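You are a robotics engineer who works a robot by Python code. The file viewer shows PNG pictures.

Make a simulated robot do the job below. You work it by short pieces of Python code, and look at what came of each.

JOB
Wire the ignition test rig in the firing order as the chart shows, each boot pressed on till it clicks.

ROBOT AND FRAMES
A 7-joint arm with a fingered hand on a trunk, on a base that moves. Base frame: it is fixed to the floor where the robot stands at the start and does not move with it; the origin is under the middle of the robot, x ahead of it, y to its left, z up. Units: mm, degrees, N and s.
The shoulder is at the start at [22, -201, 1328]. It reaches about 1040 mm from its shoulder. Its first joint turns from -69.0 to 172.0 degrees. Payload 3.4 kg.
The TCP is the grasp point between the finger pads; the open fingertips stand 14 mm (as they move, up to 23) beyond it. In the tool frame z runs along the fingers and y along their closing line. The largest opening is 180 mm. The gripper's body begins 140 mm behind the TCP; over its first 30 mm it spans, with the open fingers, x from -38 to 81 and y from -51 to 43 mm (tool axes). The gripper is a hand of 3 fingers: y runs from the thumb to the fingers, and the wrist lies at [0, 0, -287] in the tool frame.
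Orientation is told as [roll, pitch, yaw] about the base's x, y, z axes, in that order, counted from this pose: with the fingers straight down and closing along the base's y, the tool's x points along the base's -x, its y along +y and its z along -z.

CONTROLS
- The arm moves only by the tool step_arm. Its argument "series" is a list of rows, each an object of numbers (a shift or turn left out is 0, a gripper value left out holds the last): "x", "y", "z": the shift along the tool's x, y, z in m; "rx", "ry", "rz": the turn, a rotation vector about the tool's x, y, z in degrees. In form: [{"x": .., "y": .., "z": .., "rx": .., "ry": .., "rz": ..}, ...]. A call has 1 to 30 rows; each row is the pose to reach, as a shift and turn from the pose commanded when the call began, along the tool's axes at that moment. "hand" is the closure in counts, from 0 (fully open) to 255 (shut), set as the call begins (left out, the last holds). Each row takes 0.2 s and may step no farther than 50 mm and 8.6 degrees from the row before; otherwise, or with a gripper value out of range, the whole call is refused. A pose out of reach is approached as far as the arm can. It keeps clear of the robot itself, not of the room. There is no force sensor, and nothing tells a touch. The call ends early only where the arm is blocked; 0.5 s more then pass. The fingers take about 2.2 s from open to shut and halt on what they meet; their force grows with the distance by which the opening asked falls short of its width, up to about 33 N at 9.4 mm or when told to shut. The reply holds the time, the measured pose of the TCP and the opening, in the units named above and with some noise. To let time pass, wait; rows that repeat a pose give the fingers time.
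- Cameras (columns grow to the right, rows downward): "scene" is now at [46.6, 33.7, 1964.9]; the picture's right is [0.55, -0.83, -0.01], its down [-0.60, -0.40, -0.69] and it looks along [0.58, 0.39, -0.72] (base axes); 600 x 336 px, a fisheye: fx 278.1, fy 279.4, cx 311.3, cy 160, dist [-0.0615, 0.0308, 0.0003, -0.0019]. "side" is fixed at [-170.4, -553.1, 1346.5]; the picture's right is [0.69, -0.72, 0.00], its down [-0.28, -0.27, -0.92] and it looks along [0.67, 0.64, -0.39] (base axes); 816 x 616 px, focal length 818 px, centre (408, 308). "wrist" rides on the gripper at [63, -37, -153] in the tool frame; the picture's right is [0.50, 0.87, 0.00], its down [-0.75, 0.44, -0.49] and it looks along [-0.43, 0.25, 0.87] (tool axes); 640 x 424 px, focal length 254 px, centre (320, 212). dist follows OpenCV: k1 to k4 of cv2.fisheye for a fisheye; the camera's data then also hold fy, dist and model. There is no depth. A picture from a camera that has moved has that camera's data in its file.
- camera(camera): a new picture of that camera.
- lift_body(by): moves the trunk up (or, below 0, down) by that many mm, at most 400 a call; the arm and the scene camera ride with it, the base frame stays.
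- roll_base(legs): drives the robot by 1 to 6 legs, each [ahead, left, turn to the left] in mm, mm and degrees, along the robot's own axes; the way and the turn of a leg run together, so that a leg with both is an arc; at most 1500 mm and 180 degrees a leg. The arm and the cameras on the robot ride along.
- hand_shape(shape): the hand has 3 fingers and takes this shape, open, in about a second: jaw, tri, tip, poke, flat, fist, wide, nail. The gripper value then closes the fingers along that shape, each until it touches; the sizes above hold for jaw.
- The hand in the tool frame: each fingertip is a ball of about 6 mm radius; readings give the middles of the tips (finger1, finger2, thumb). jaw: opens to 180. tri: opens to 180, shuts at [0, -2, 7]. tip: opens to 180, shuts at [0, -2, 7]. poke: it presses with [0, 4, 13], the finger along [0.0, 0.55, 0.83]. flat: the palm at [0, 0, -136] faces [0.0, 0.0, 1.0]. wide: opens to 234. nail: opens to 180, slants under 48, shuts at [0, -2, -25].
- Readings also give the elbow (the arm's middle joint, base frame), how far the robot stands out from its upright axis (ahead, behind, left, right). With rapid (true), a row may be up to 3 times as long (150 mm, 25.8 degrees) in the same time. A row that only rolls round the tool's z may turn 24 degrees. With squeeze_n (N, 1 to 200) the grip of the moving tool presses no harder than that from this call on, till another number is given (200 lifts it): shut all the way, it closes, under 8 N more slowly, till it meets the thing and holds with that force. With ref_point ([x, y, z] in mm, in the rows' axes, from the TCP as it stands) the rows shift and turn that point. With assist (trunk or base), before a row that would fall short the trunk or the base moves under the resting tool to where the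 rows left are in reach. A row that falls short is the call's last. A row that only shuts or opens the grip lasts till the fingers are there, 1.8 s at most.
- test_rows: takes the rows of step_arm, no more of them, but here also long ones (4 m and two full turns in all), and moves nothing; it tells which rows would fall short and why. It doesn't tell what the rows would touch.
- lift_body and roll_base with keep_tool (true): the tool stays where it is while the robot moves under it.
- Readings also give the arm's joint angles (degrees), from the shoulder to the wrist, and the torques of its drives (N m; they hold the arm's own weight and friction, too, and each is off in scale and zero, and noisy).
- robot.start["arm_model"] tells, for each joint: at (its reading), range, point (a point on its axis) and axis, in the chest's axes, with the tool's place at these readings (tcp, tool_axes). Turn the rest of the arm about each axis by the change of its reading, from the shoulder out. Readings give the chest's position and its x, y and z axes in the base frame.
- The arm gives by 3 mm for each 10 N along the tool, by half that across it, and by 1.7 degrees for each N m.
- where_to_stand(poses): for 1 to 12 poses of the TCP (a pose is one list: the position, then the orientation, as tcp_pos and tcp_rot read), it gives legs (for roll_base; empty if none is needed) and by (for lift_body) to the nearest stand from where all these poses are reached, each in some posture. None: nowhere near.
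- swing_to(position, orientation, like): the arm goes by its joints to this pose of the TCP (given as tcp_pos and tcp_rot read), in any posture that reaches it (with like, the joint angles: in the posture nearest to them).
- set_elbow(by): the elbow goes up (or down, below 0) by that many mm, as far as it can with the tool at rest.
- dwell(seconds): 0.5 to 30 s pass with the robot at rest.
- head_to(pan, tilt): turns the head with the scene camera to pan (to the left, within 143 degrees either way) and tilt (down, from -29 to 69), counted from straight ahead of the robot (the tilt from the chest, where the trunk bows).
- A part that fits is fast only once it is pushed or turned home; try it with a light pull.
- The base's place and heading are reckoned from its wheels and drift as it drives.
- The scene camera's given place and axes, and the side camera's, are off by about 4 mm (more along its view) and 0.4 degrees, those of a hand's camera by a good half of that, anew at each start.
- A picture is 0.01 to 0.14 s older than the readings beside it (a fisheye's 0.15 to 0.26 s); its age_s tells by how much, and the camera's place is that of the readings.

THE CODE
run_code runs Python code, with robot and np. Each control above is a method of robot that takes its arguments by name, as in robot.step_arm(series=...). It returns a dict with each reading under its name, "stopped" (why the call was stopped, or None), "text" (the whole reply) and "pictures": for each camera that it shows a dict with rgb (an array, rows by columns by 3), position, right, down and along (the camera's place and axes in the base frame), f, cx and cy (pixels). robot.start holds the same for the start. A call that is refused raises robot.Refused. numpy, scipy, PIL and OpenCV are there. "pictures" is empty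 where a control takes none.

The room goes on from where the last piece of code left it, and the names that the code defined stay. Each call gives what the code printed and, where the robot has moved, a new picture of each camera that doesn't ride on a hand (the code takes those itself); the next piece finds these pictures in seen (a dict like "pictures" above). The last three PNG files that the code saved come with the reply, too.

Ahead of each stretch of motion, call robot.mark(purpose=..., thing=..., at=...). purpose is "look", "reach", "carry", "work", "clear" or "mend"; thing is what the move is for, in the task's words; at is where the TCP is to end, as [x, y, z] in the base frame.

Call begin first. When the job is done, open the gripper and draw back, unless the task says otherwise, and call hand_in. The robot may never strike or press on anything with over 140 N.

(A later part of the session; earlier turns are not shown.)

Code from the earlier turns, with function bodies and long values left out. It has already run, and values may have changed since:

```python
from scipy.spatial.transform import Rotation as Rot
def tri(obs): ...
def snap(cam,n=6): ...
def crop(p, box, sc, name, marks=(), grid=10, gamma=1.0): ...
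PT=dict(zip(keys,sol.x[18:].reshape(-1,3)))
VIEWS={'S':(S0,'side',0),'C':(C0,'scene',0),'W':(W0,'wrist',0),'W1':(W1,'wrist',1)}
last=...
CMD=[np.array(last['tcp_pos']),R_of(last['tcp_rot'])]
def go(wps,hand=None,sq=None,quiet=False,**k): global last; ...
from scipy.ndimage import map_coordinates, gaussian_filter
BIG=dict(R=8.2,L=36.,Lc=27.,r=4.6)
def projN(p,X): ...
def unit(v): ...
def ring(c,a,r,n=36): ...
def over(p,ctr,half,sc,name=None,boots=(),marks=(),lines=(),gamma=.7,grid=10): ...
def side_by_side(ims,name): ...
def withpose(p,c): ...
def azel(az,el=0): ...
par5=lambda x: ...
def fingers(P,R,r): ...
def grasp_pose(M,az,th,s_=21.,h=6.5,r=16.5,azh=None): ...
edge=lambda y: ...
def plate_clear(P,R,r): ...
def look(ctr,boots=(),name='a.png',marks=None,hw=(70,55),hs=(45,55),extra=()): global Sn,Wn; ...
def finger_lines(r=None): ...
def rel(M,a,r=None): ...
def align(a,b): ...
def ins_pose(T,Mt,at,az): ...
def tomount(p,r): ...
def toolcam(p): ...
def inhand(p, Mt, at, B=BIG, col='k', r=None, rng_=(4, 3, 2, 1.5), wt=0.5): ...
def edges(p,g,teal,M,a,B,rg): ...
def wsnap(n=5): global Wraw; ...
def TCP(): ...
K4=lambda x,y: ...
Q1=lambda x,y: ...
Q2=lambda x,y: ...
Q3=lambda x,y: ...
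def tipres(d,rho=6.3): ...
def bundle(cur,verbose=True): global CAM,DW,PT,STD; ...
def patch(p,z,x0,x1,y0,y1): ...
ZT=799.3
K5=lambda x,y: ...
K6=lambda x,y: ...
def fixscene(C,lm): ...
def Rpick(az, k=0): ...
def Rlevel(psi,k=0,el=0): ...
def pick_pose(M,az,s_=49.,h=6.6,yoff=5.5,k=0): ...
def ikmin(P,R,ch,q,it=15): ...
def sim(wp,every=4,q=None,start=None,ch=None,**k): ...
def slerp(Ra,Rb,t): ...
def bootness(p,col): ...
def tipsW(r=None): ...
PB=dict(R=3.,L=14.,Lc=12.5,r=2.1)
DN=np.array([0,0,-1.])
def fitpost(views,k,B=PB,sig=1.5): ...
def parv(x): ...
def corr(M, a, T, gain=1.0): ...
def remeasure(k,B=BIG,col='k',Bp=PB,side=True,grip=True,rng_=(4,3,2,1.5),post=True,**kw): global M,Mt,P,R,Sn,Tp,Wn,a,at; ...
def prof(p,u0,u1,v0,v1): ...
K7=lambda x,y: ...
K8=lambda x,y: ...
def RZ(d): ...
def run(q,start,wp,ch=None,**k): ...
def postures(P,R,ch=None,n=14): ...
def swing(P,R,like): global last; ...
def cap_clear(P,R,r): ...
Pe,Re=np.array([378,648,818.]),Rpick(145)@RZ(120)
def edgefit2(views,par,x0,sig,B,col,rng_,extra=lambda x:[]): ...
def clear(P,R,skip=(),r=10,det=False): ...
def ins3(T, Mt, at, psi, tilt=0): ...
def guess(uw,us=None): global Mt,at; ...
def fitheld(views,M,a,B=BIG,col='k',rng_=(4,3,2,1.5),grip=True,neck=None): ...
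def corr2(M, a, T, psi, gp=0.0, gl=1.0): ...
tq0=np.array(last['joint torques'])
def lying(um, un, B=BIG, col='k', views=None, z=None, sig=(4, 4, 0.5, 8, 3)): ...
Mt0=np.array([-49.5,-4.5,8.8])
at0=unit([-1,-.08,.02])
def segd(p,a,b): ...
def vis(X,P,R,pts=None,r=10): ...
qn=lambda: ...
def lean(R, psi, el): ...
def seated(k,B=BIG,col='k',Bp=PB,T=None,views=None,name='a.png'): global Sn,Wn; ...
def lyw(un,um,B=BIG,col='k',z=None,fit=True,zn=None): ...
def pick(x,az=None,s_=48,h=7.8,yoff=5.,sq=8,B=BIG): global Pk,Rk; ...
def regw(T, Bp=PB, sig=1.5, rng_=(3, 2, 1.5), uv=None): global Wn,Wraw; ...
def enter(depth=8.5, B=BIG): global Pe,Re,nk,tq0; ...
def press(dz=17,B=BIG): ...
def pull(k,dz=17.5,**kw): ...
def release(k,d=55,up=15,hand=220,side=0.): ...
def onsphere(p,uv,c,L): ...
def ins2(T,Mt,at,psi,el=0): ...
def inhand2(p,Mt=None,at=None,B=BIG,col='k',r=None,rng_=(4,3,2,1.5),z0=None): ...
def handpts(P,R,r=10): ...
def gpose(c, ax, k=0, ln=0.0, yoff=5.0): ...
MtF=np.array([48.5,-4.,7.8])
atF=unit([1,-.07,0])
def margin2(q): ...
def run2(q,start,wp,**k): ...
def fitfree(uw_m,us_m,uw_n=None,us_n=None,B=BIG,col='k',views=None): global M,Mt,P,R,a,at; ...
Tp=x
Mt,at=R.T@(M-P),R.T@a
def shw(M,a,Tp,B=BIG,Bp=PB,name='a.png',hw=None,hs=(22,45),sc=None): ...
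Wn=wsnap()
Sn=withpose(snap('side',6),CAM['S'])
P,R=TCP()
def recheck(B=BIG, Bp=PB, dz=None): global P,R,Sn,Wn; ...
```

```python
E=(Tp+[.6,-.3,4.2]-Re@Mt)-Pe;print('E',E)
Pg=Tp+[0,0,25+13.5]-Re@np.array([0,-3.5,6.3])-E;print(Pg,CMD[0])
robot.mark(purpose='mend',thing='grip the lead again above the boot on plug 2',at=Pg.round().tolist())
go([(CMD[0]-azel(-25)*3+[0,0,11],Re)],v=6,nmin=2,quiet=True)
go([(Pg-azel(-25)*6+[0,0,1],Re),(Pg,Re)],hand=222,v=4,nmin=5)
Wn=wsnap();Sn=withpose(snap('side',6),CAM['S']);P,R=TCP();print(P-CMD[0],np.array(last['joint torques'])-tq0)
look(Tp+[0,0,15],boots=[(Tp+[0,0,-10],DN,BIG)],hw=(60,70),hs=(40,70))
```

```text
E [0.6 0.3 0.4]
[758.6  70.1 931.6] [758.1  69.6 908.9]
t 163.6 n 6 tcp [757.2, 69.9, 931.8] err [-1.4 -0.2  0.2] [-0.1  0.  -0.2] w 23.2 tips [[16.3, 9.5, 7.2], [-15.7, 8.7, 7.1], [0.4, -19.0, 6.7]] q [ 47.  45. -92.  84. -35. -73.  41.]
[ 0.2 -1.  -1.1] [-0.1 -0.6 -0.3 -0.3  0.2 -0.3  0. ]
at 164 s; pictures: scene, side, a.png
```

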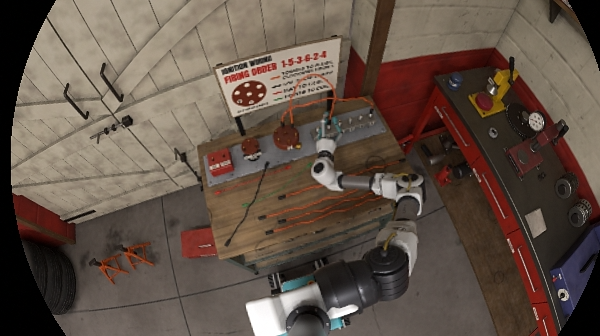

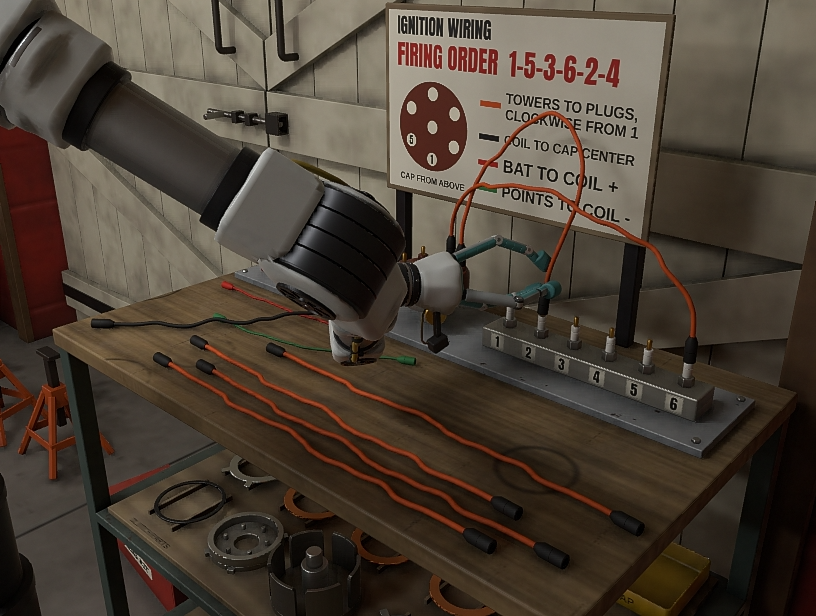

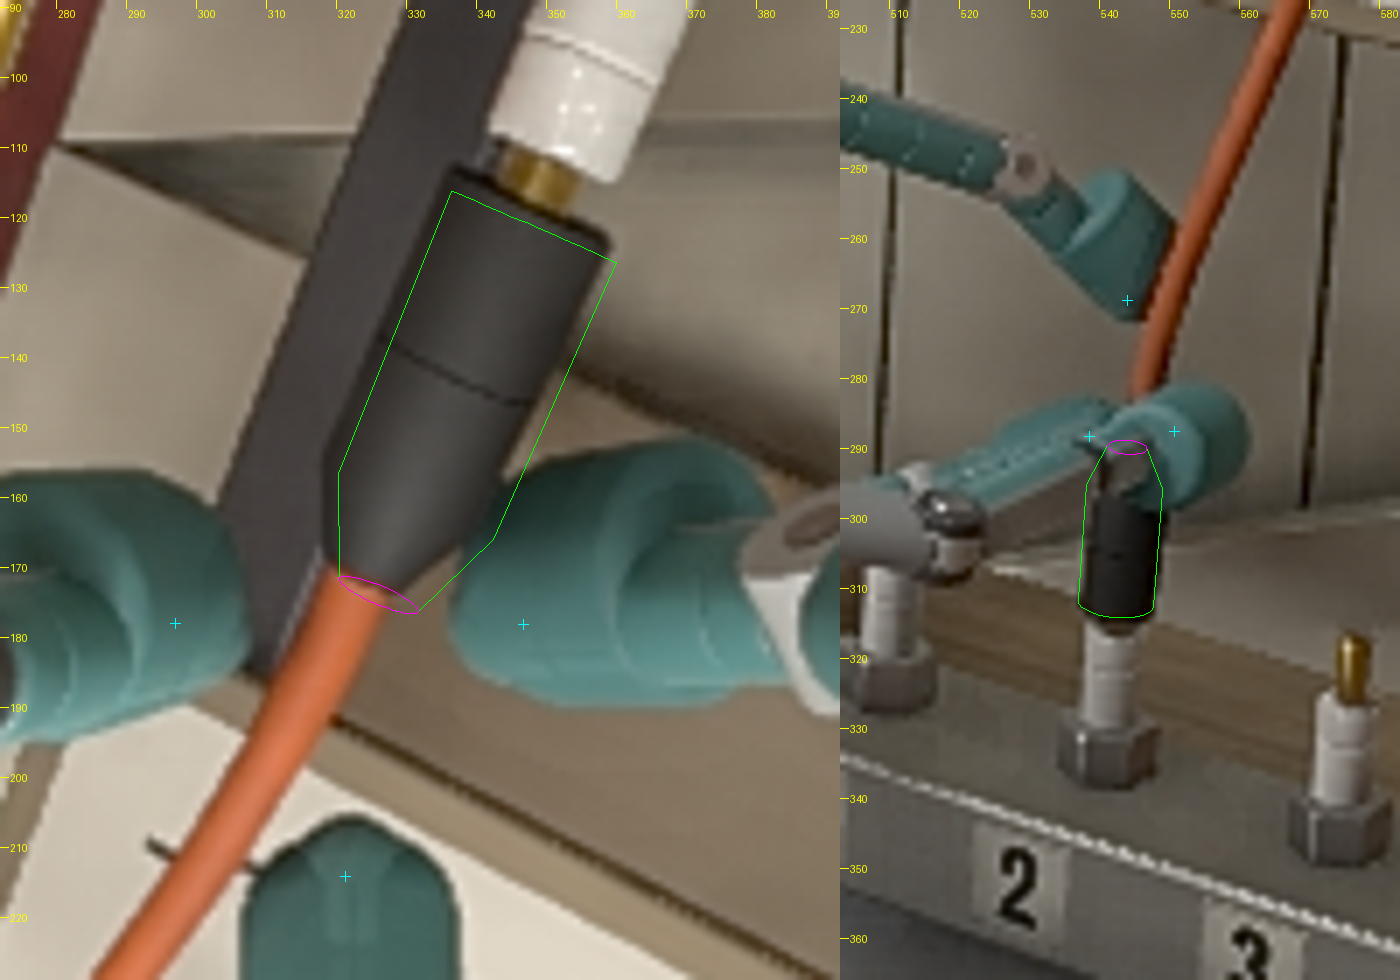

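```python
Sn=withpose(snap('side',12),CAM['S'])
side_by_side([over(Sn,PT[k],(16,32),16,boots=[(PT[k]+[0,0,-13],DN,BIG),(PT[k]+DN*14,DN,PB)],gamma=.55) for k in ('p2','p6')]+[over(Sn,PT['p6'],(16,32),16,gamma=.55)],'a.png')
# the cable above the boot
for uw,us in [((322.5,172.5),(544.3,288)),((314,190),(546.5,279)),((303,210),(549.3,269))]:
    X,e=tri([(Wn,*uw),(Sn,*us)]);print(X-Tp,R.T@(X-P),e)
print(tipsW()-Tp)
```

```text
[-0.3 -1.5 26.6] [10.1 -5.   7.8] [array([0.6, 2.8]), array([0.6, 1.2])]
[ 1.7 -2.9 40.5] [-3.8 -3.5  8.5] [array([0.6, 2.5]), array([0.6, 1.1])]
[ 2.4 -5.4 57. ] [-20.6  -3.4   8.2] [array([0.3, 1.3]), array([0.4, 0.5])]
[[  5.   12.7  22.5]
 [  6.2   6.7  54. ]
 [ -6.7 -15.3  34.5]]
at 164 s; pictures: a.png
```

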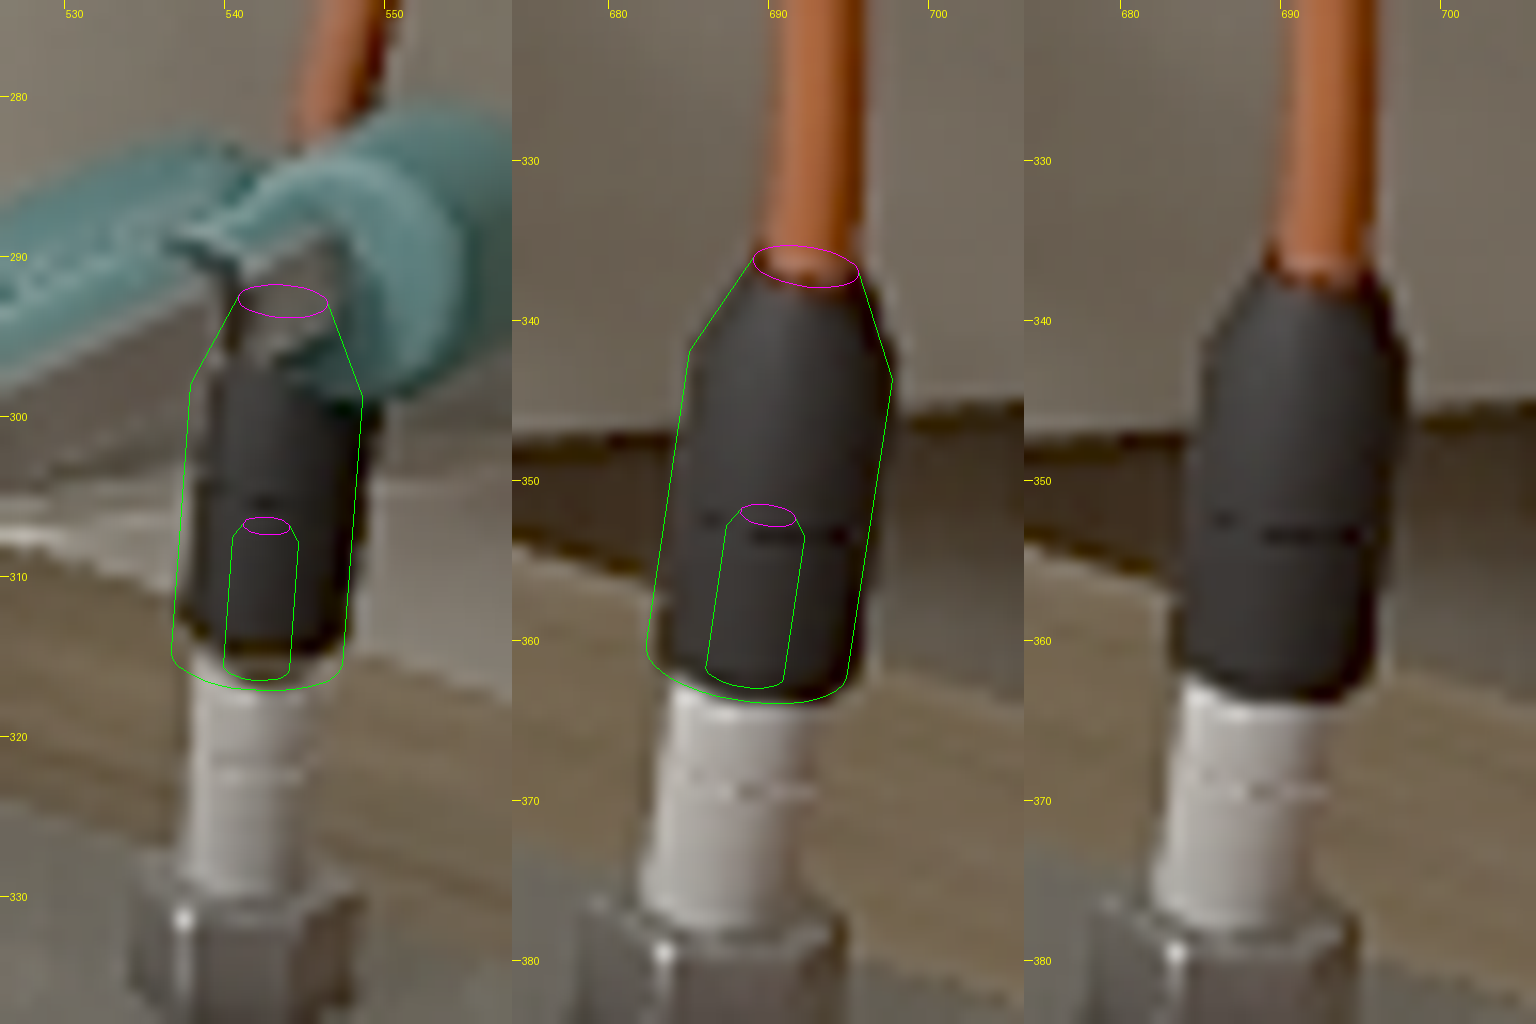

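```python
go([(CMD[0]+Re@np.array([0,-2,2.]),Re)],hand=255,sq=8,nmin=9)
Wn=wsnap();Sn=withpose(snap('side',6),CAM['S']);P,R=TCP();print(P-CMD[0],np.array(last['joint torques'])-tq0)
look(Tp+[0,0,15],boots=[(Tp+[0,0,-10],DN,BIG)],hw=(60,70),hs=(40,70))
```

```text
t 166.0 n 9 tcp [758.5, 69.2, 931.1] err [-1.   1.7 -0. ] [-0.1 -0.  -0.1] w 2.7 tips [[3.1, 3.4, 7.3], [-3.1, 5.4, 8.0], [0.2, -10.7, 6.8]] q [ 47.  45. -92.  84. -35. -73.  41.]
[-0.5 -0.7  0.4] [-1.9  1.3  0.4 -0.7  0.3  0.1 -0.1]
at 167 s; pictures: scene, side, a.png
```

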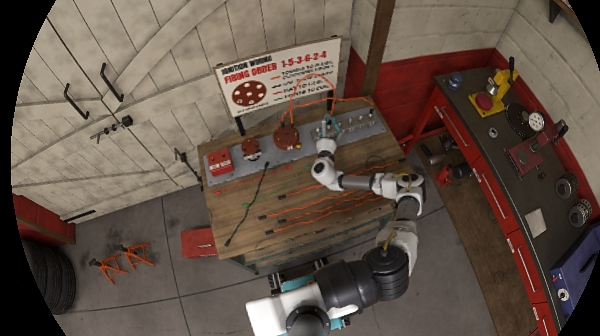

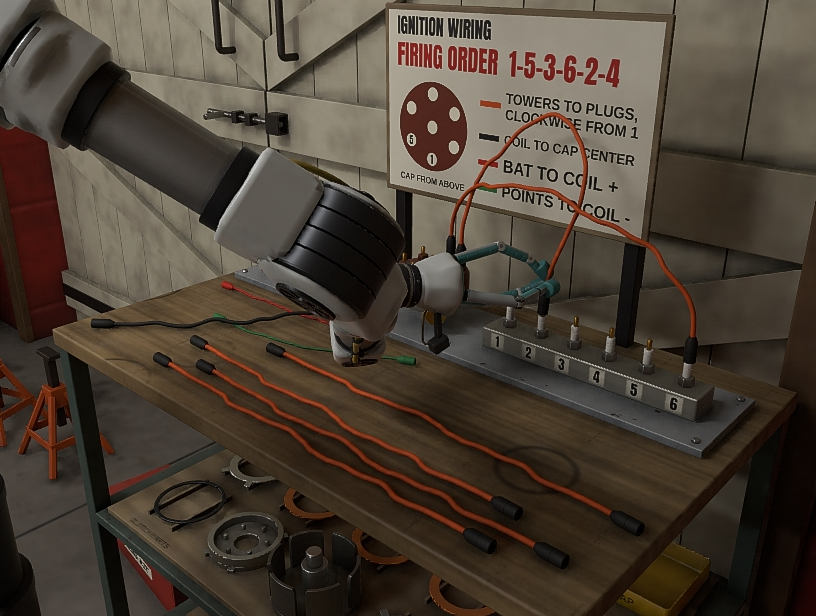

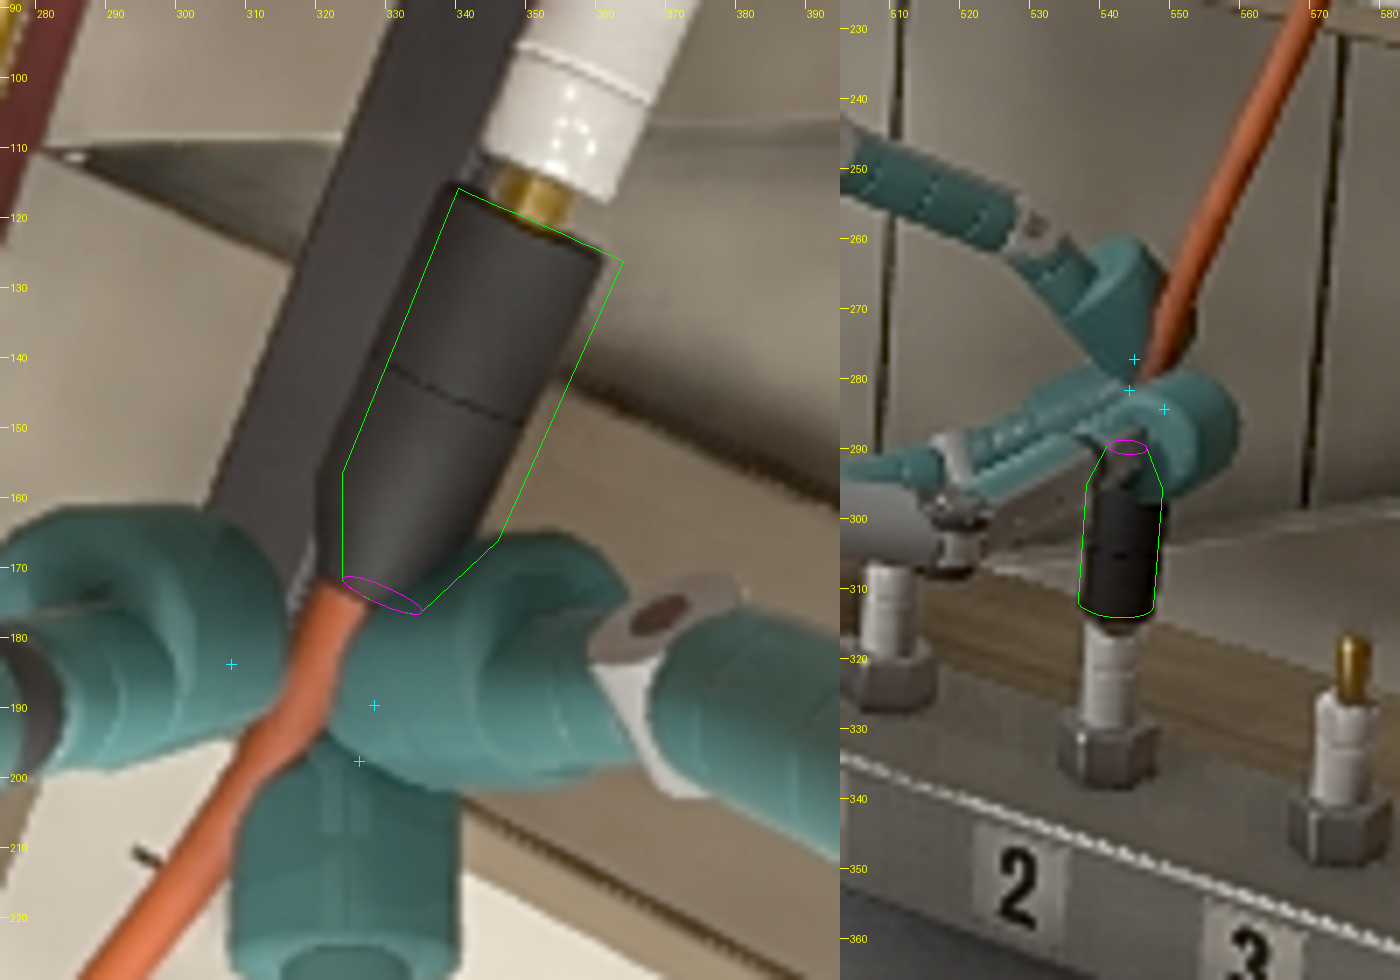

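```python
robot.mark(purpose='work',thing='press the boot home on plug 2',at=(CMD[0]+[0,0,-8]).round().tolist())
tq0=np.array(last['joint torques'])
go([(CMD[0]+[0,0,-15],Re)],v=4,nmin=4)
recheck(dz=-13)
```

```text
t 168.1 n 5 tcp [757.9, 67.9, 923.9] err [-1.6  0.4  7.8] [-0.1 -0.6 -0.2] w 3.0 tips [[3.2, 4.1, 7.6], [-5.3, 5.8, 7.5], [0.2, -10.7, 6.8]] q [ 46.  44. -92.  81. -36. -72.  43.]
mouth by hand - post [  6.1  -5.7 -20.2] actual-cmd [ 0.  -1.   7.8] dtorq [-7.2 -1.9 -5.2 -1.1  2.8  2.1  0.1]
at 168 s; pictures: scene, side, a.png
```

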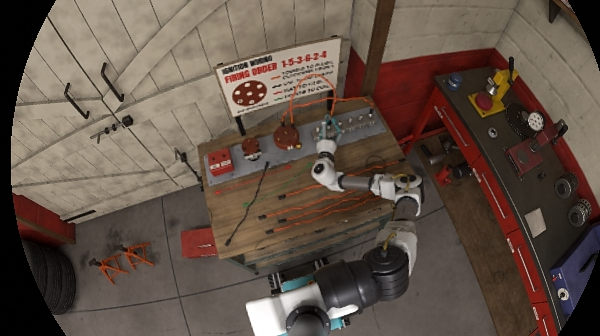

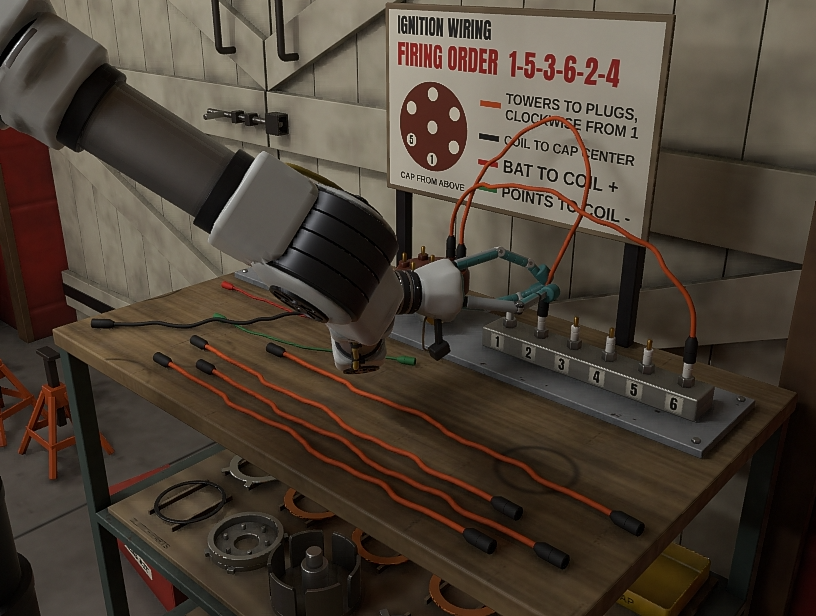

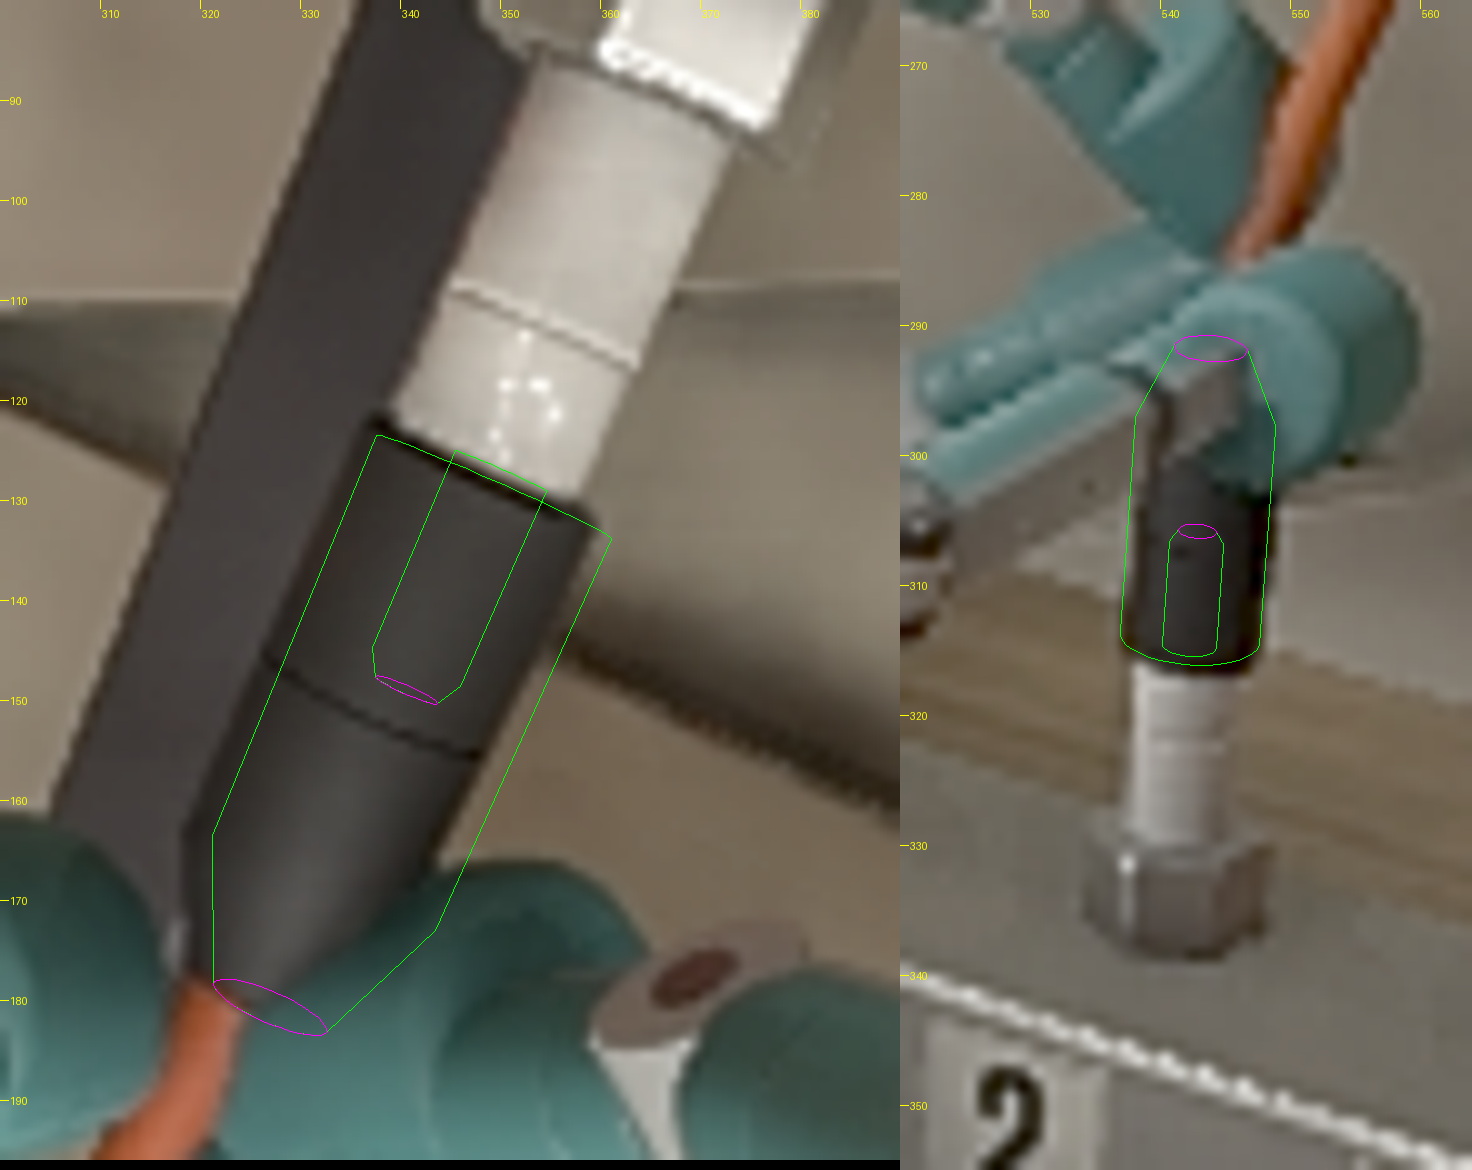

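```python
def pull2(k,dz=15,**kw):
    robot.mark(purpose='work',thing='light pull on the boot at '+k,at=(CMD[0]+[0,0,dz]).round().tolist())
    go([(CMD[0]+[0,0,dz],CMD[1])],v=6,nmin=3);recheck(dz=-13,**kw)
pull2('plug 2',15)
```

```text
t 169.5 n 4 tcp [759.6, 68.5, 928.6] err [ 0.1  1.  -2.5] [ 0.1  0.2 -0.1] w 2.8 tips [[3.2, 4.1, 7.6], [-5.3, 5.8, 7.5], [0.2, -10.7, 6.8]] q [ 46.  45. -91.  83. -35. -73.  41.]
mouth by hand - post [  4.1  -4.9 -14.8] actual-cmd [-1.  -0.5 -1.6] dtorq [ 3.8 -0.4  1.9  0.3 -0.6 -1.   0. ]
at 169 s; pictures: scene, side, a.png
```

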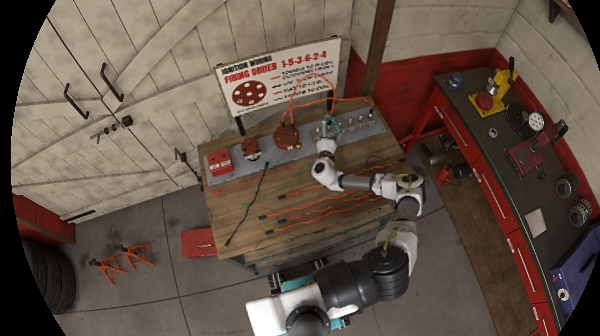

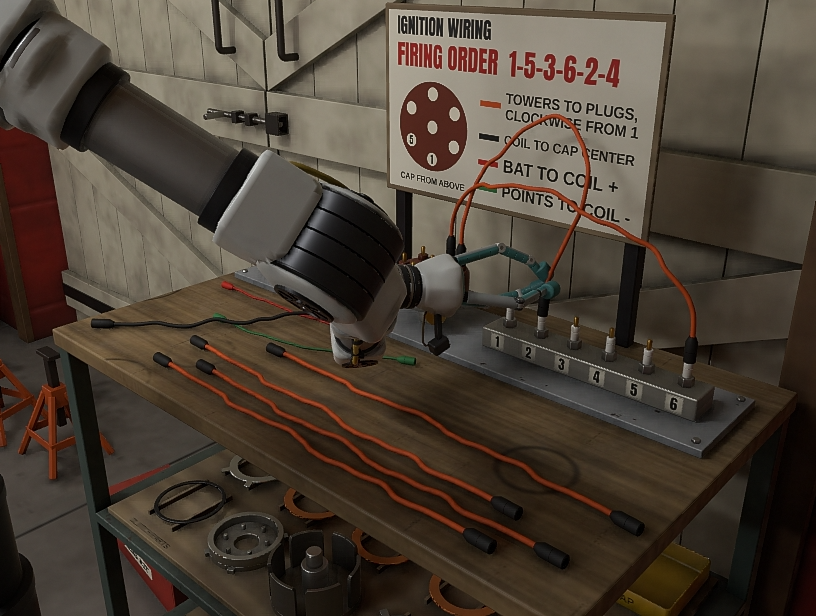

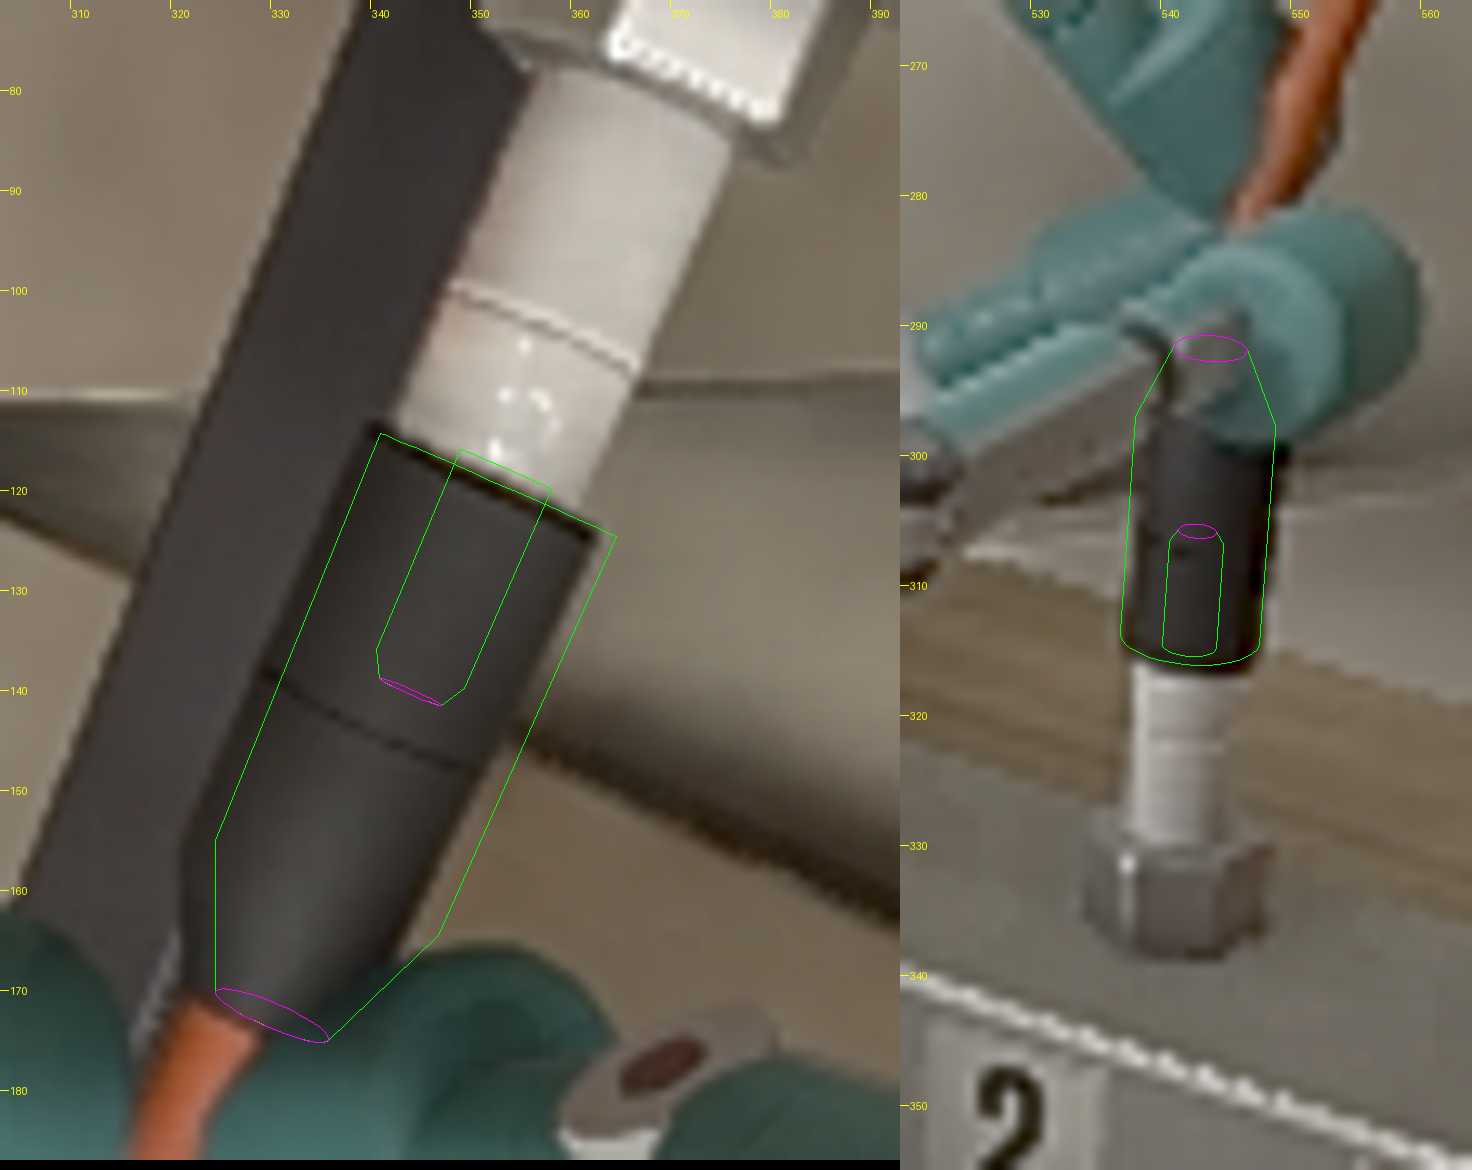

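```python
release('p2')
Sn=withpose(snap('side',16),CAM['S'])
print({k:(v[1],v[2]) for k,v in VIEWS.items()})
def axprof(p,T,zs,off=0.):
    # colours along the camera-facing side of the vertical line through T
    d=p['position']-T;d[2]=0;d=unit(d);l=np.cross([0,0,1],d);out=[]
    for z in zs:
        uv=projN(p,np.array([T+[0,0,z]+d*off+l*s for s in (-1,0,1)]))
        out.append([map_coordinates(p['rgb'][...,c].astype(float),[uv[:,1]-.5,uv[:,0]-.5],order=1).mean() for c in range(3)])
    return np.array(out)
def neckz(k,p=None):
    zs=np.arange(12,32,.1);c=axprof(p or Sn,PT[k],zs,3.4);g=c[:,0]-c[:,2];h=(g[:30].mean()+g[-40:].mean())/2
    return zs[np.argmax(g>h)].round(1)
for k in ('p6','p2','t6','t2'): print(k,neckz(k))
side_by_side([over(Sn,PT[k]+[0,0,3],(12,26),16,gamma=.5,marks=[PT[k]]) for k in ('p6','p2','t6','t2')],'a.png')
```

```text
t 171.1 n 3 tcp [759.7, 68.1, 929.0] err [ 0.2  0.6 -0.6] [ 0.  0. -0.] w 25.6 tips [[15.7, 8.4, 6.1], [-16.2, 9.4, 7.1], [0.3, -19.2, 7.5]] q [ 46.  45. -91.  83. -35. -73.  41.]
t 172.3 n 4 tcp [710.9, 90.0, 952.4] err [ 1.1 -0.1 -0.1] [-0.   0.1 -0. ] w 25.6 tips [[15.7, 8.4, 6.1], [-16.2, 9.4, 7.1], [0.3, -19.2, 7.5]] q [ 45.  48. -92.  95. -35. -81.  37.]
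{'S': ('side', 0), 'C': ('scene', 0), 'W': ('wrist', 0), 'W1': ('wrist', 1), 'W2': ('wrist', 1), 'W3': ('wrist', 1), 'W4': ('wrist', 1)}
p6 22.4
p2 22.2
t6 12.0
t2 22.8
at 172 s; pictures: scene, side, a.png
```

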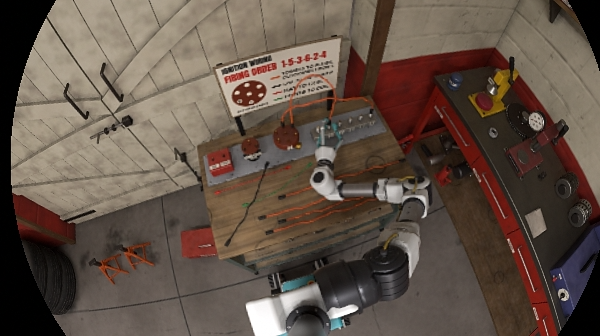

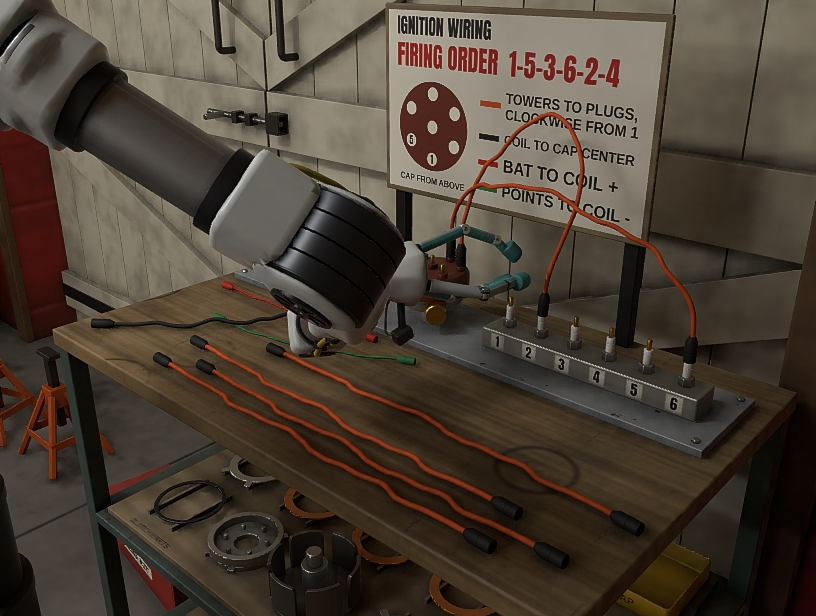

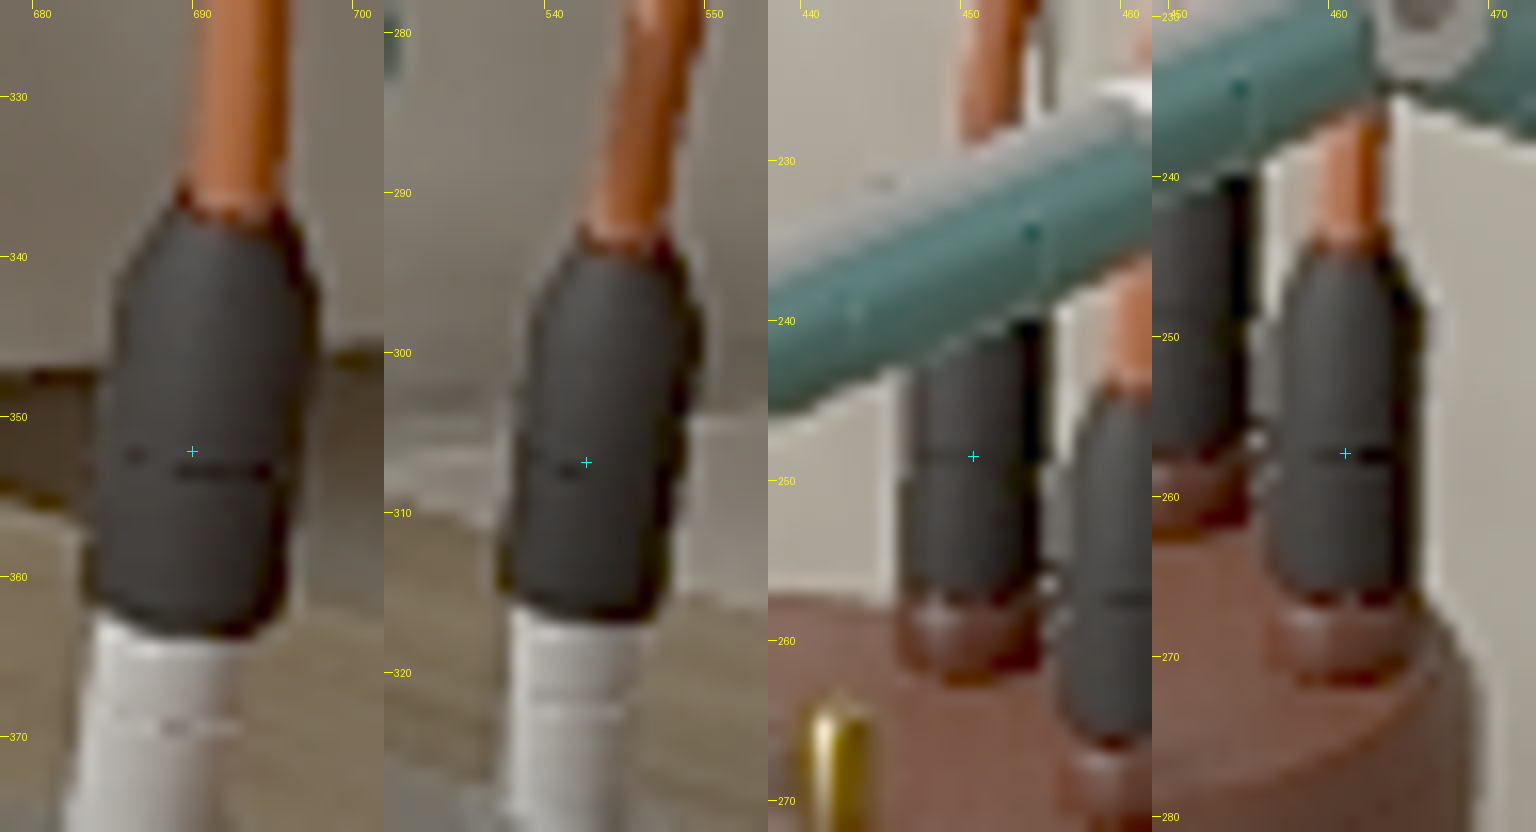

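```python
crop(Sn,[590,495,660,550],14,'b.png',gamma=.7,grid=10)
xcR=lying((639.5,528.5),(611.5,516))
over(Sn,xcR[:3]+[0,17,0],(30,22),14,'a.png',boots=[(*par5(xcR),BIG)])
def grip_of(x,s_=48,h=7.2,k=180,yoff=5,ln=0,el=0,az=None,B=BIG):
    az=x[3] if az is None else az
    n=x[:3]-azel(x[3])*B['L'];c=n-azel(az)*(s_-B['L']);c[2]=ZT+h
    return gpose(c,azel(az,el),k,ln,yoff)
Pk,Rk=grip_of(xcR);Pv=Pk+[0,0,28]
Rm=slerp(CMD[1],Rk,.5);print('turn',np.degrees(Rot.from_matrix(CMD[1].T@Rk).magnitude()),Rm[:,2],Rm[:,0])
for ps,el in ((None,0),(-30,55),(-10,55),(-30,65)):
    wp1=[(np.array([600,-30,940.]),Rm if ps is None else lean(Rm,ps,el)),(Pv+[5,15,50],Rk),(Pv,Rk)]
    q1,o,pts=run2(qn(),CMD,wp1+[(Pk,Rk)]);print(ps,el,q1.round(),o,pts[3].round())
```

```text
edges [78] res 0.42 len 32.2 [ 504.9 -244.6  807.   -91.2    2.3]
turn 136.6941298880421 [ 0.7  0.1 -0.7] [-0.5 -0.6 -0.7]
None 0 [  70.   75.  -99.   83.   88.  -61. -169.] {'mg': 3, 'mx': 30, 'err': 0.0, 'q6': 16, 'ez': 1138, 'tot': 640} [ 180. -151. 1277.]
-30 55 [  70.   75. -100.   83.   88.  -60. -169.] {'mg': 3, 'mx': 11, 'err': 0.0, 'q6': 60, 'ez': 1137, 'tot': 522} [ 181. -151. 1278.]
-10 55 [  72.   75. -102.   83.   89.  -60. -169.] {'mg': 3, 'mx': 13, 'err': 0.0, 'q6': 49, 'ez': 1138, 'tot': 560} [ 182. -151. 1280.]
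-30 65 [  71.   75. -100.   83.   88.  -60. -169.] {'mg': 3, 'mx': 11, 'err': 0.0, 'q6': 60, 'ez': 1137, 'tot': 506} [ 181. -151. 1278.]
at 172 s; pictures: b.png, a.png
```

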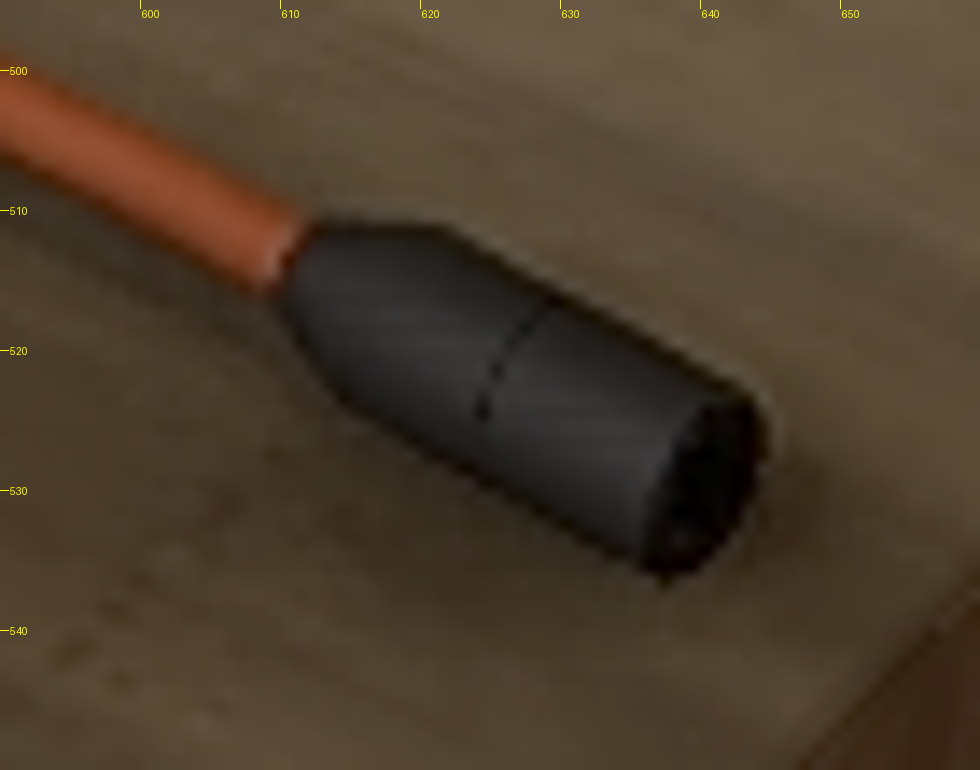

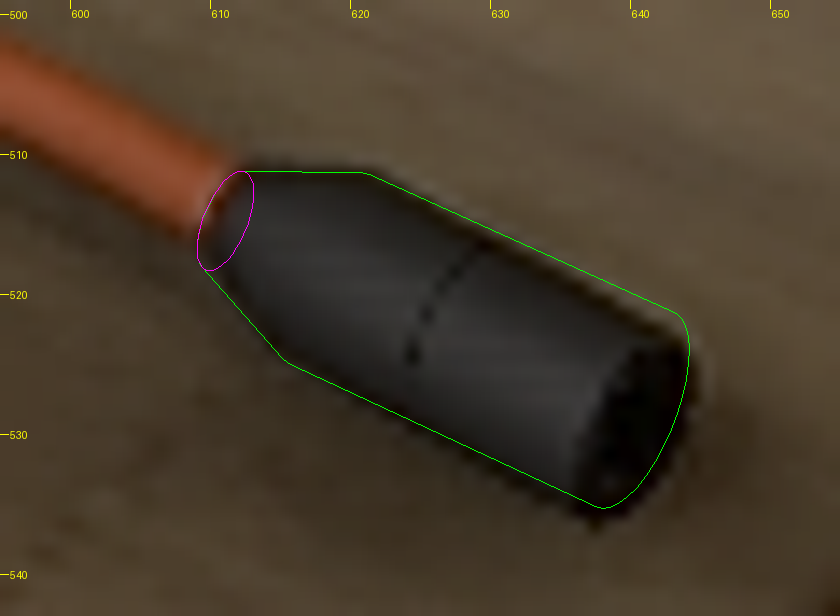

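```python
crop(Sn,[250,330,310,370],14,'b.png',gamma=.7,grid=10)
xcL=lying((270.5,348.5),(283.5,352.5))
over(Sn,xcL[:3]+[0,-17,0],(30,22),14,'a.png',boots=[(*par5(xcL),BIG)])
for psi in range(-60,11,7):
    print(psi,[clear(*ins3(PT['t3']+[0,0,-16],MtF,atF,psi,tl),skip=('t3',),r=12)[:2] for tl in (4,10)])
print('tc');
for psi in range(-74,31,8):
    print(psi,[clear(*ins3(PT['tc']+[0,0,-16],m_,a_,psi,10),skip=('tc',),r=12)[:2] for m_,a_ in ((MtF,atF),(Mt0,at0))])
```

```text
edges [42] res 0.41 len 25.9 [507.  385.5 807.  101.2   0.2]
-60 [[('coil', -2.7), ('neg', 2.4)], [('neg', 4.8), ('coil', 5.4)]]
-53 [[('neg', -9.3), ('coil', -3.6)], [('neg', -4.9), ('coil', 4.8)]]
-46 [[('coil', -2.1), ('neg', -1.4)], [('neg', 0.9), ('coil', 5.6)]]
-39 [[('coil', 2.7), ('neg', 7.6)], [('coil', 8.5), ('neg', 10.6)]]
-32 [[('coil', 10.2), ('neg', 17.2)], [('coil', 14.2), ('neg', 18.7)]]
-25 [[('coil', 19.5), ('cap', 20.6)], [('coil', 22.2), ('t6', 22.6)]]
-18 [[('cap', 19.0), ('t6', 26.0)], [('cap', 21.5), ('t6', 21.9)]]
-11 [[('cap', 17.5), ('t5', 22.0)], [('cap', 20.3), ('t6', 21.5)]]
-4 [[('cap', 15.7), ('t5', 17.2)], [('cap', 19.1), ('t5', 19.2)]]
3 [[('t5', 12.3), ('cap', 13.8)], [('t5', 13.9), ('cap', 17.8)]]
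10 [[('t5', 7.4), ('cap', 11.6)], [('t5', 8.5), ('cap', 16.2)]]
tc
-74 [[('t3', 0.8), ('coil', 6.2)], [('t5', 4.8), ('neg', 14.7)]]
-66 [[('t3', 5.3), ('neg', 13.4)], [('t5', 10.5), ('t1', 14.6)]]
-58 [[('t3', 10.0), ('cap', 14.2)], [('t1', 9.7), ('t5', 16.5)]]
-50 [[('t5', 8.5), ('cap', 14.2)], [('t1', 5.4), ('cap', 16.8)]]
-42 [[('t5', 2.6), ('cap', 14.2)], [('t1', 1.2), ('cap', 16.8)]]
-34 [[('t5', -2.4), ('cap', 14.2)], [('t1', -1.1), ('cap', 16.8)]]
-26 [[('t5', -3.2), ('cap', 14.2)], [('t1', -1.0), ('cap', 16.8)]]
-18 [[('t5', -1.7), ('cap', 14.2)], [('t1', 2.2), ('cap', 16.8)]]
-10 [[('t5', 3.3), ('cap', 14.2)], [('t1', 7.6), ('cap', 16.8)]]
-2 [[('t5', 7.6), ('cap', 14.2)], [('t4', 12.1), ('t1', 13.5)]]
6 [[('t1', 11.6), ('t5', 12.5)], [('t4', 7.5), ('cap', 16.8)]]
14 [[('t1', 5.5), ('cap', 14.2)], [('t4', 3.7), ('cap', 16.8)]]
22 [[('t1', -0.2), ('cap', 14.2)], [('t4', -0.5), ('cap', 16.8)]]
30 [[('t1', -3.3), ('t2', 13.8)], [('t4', -1.1), ('cap', 16.8)]]
at 172 s; pictures: b.png, a.png
```

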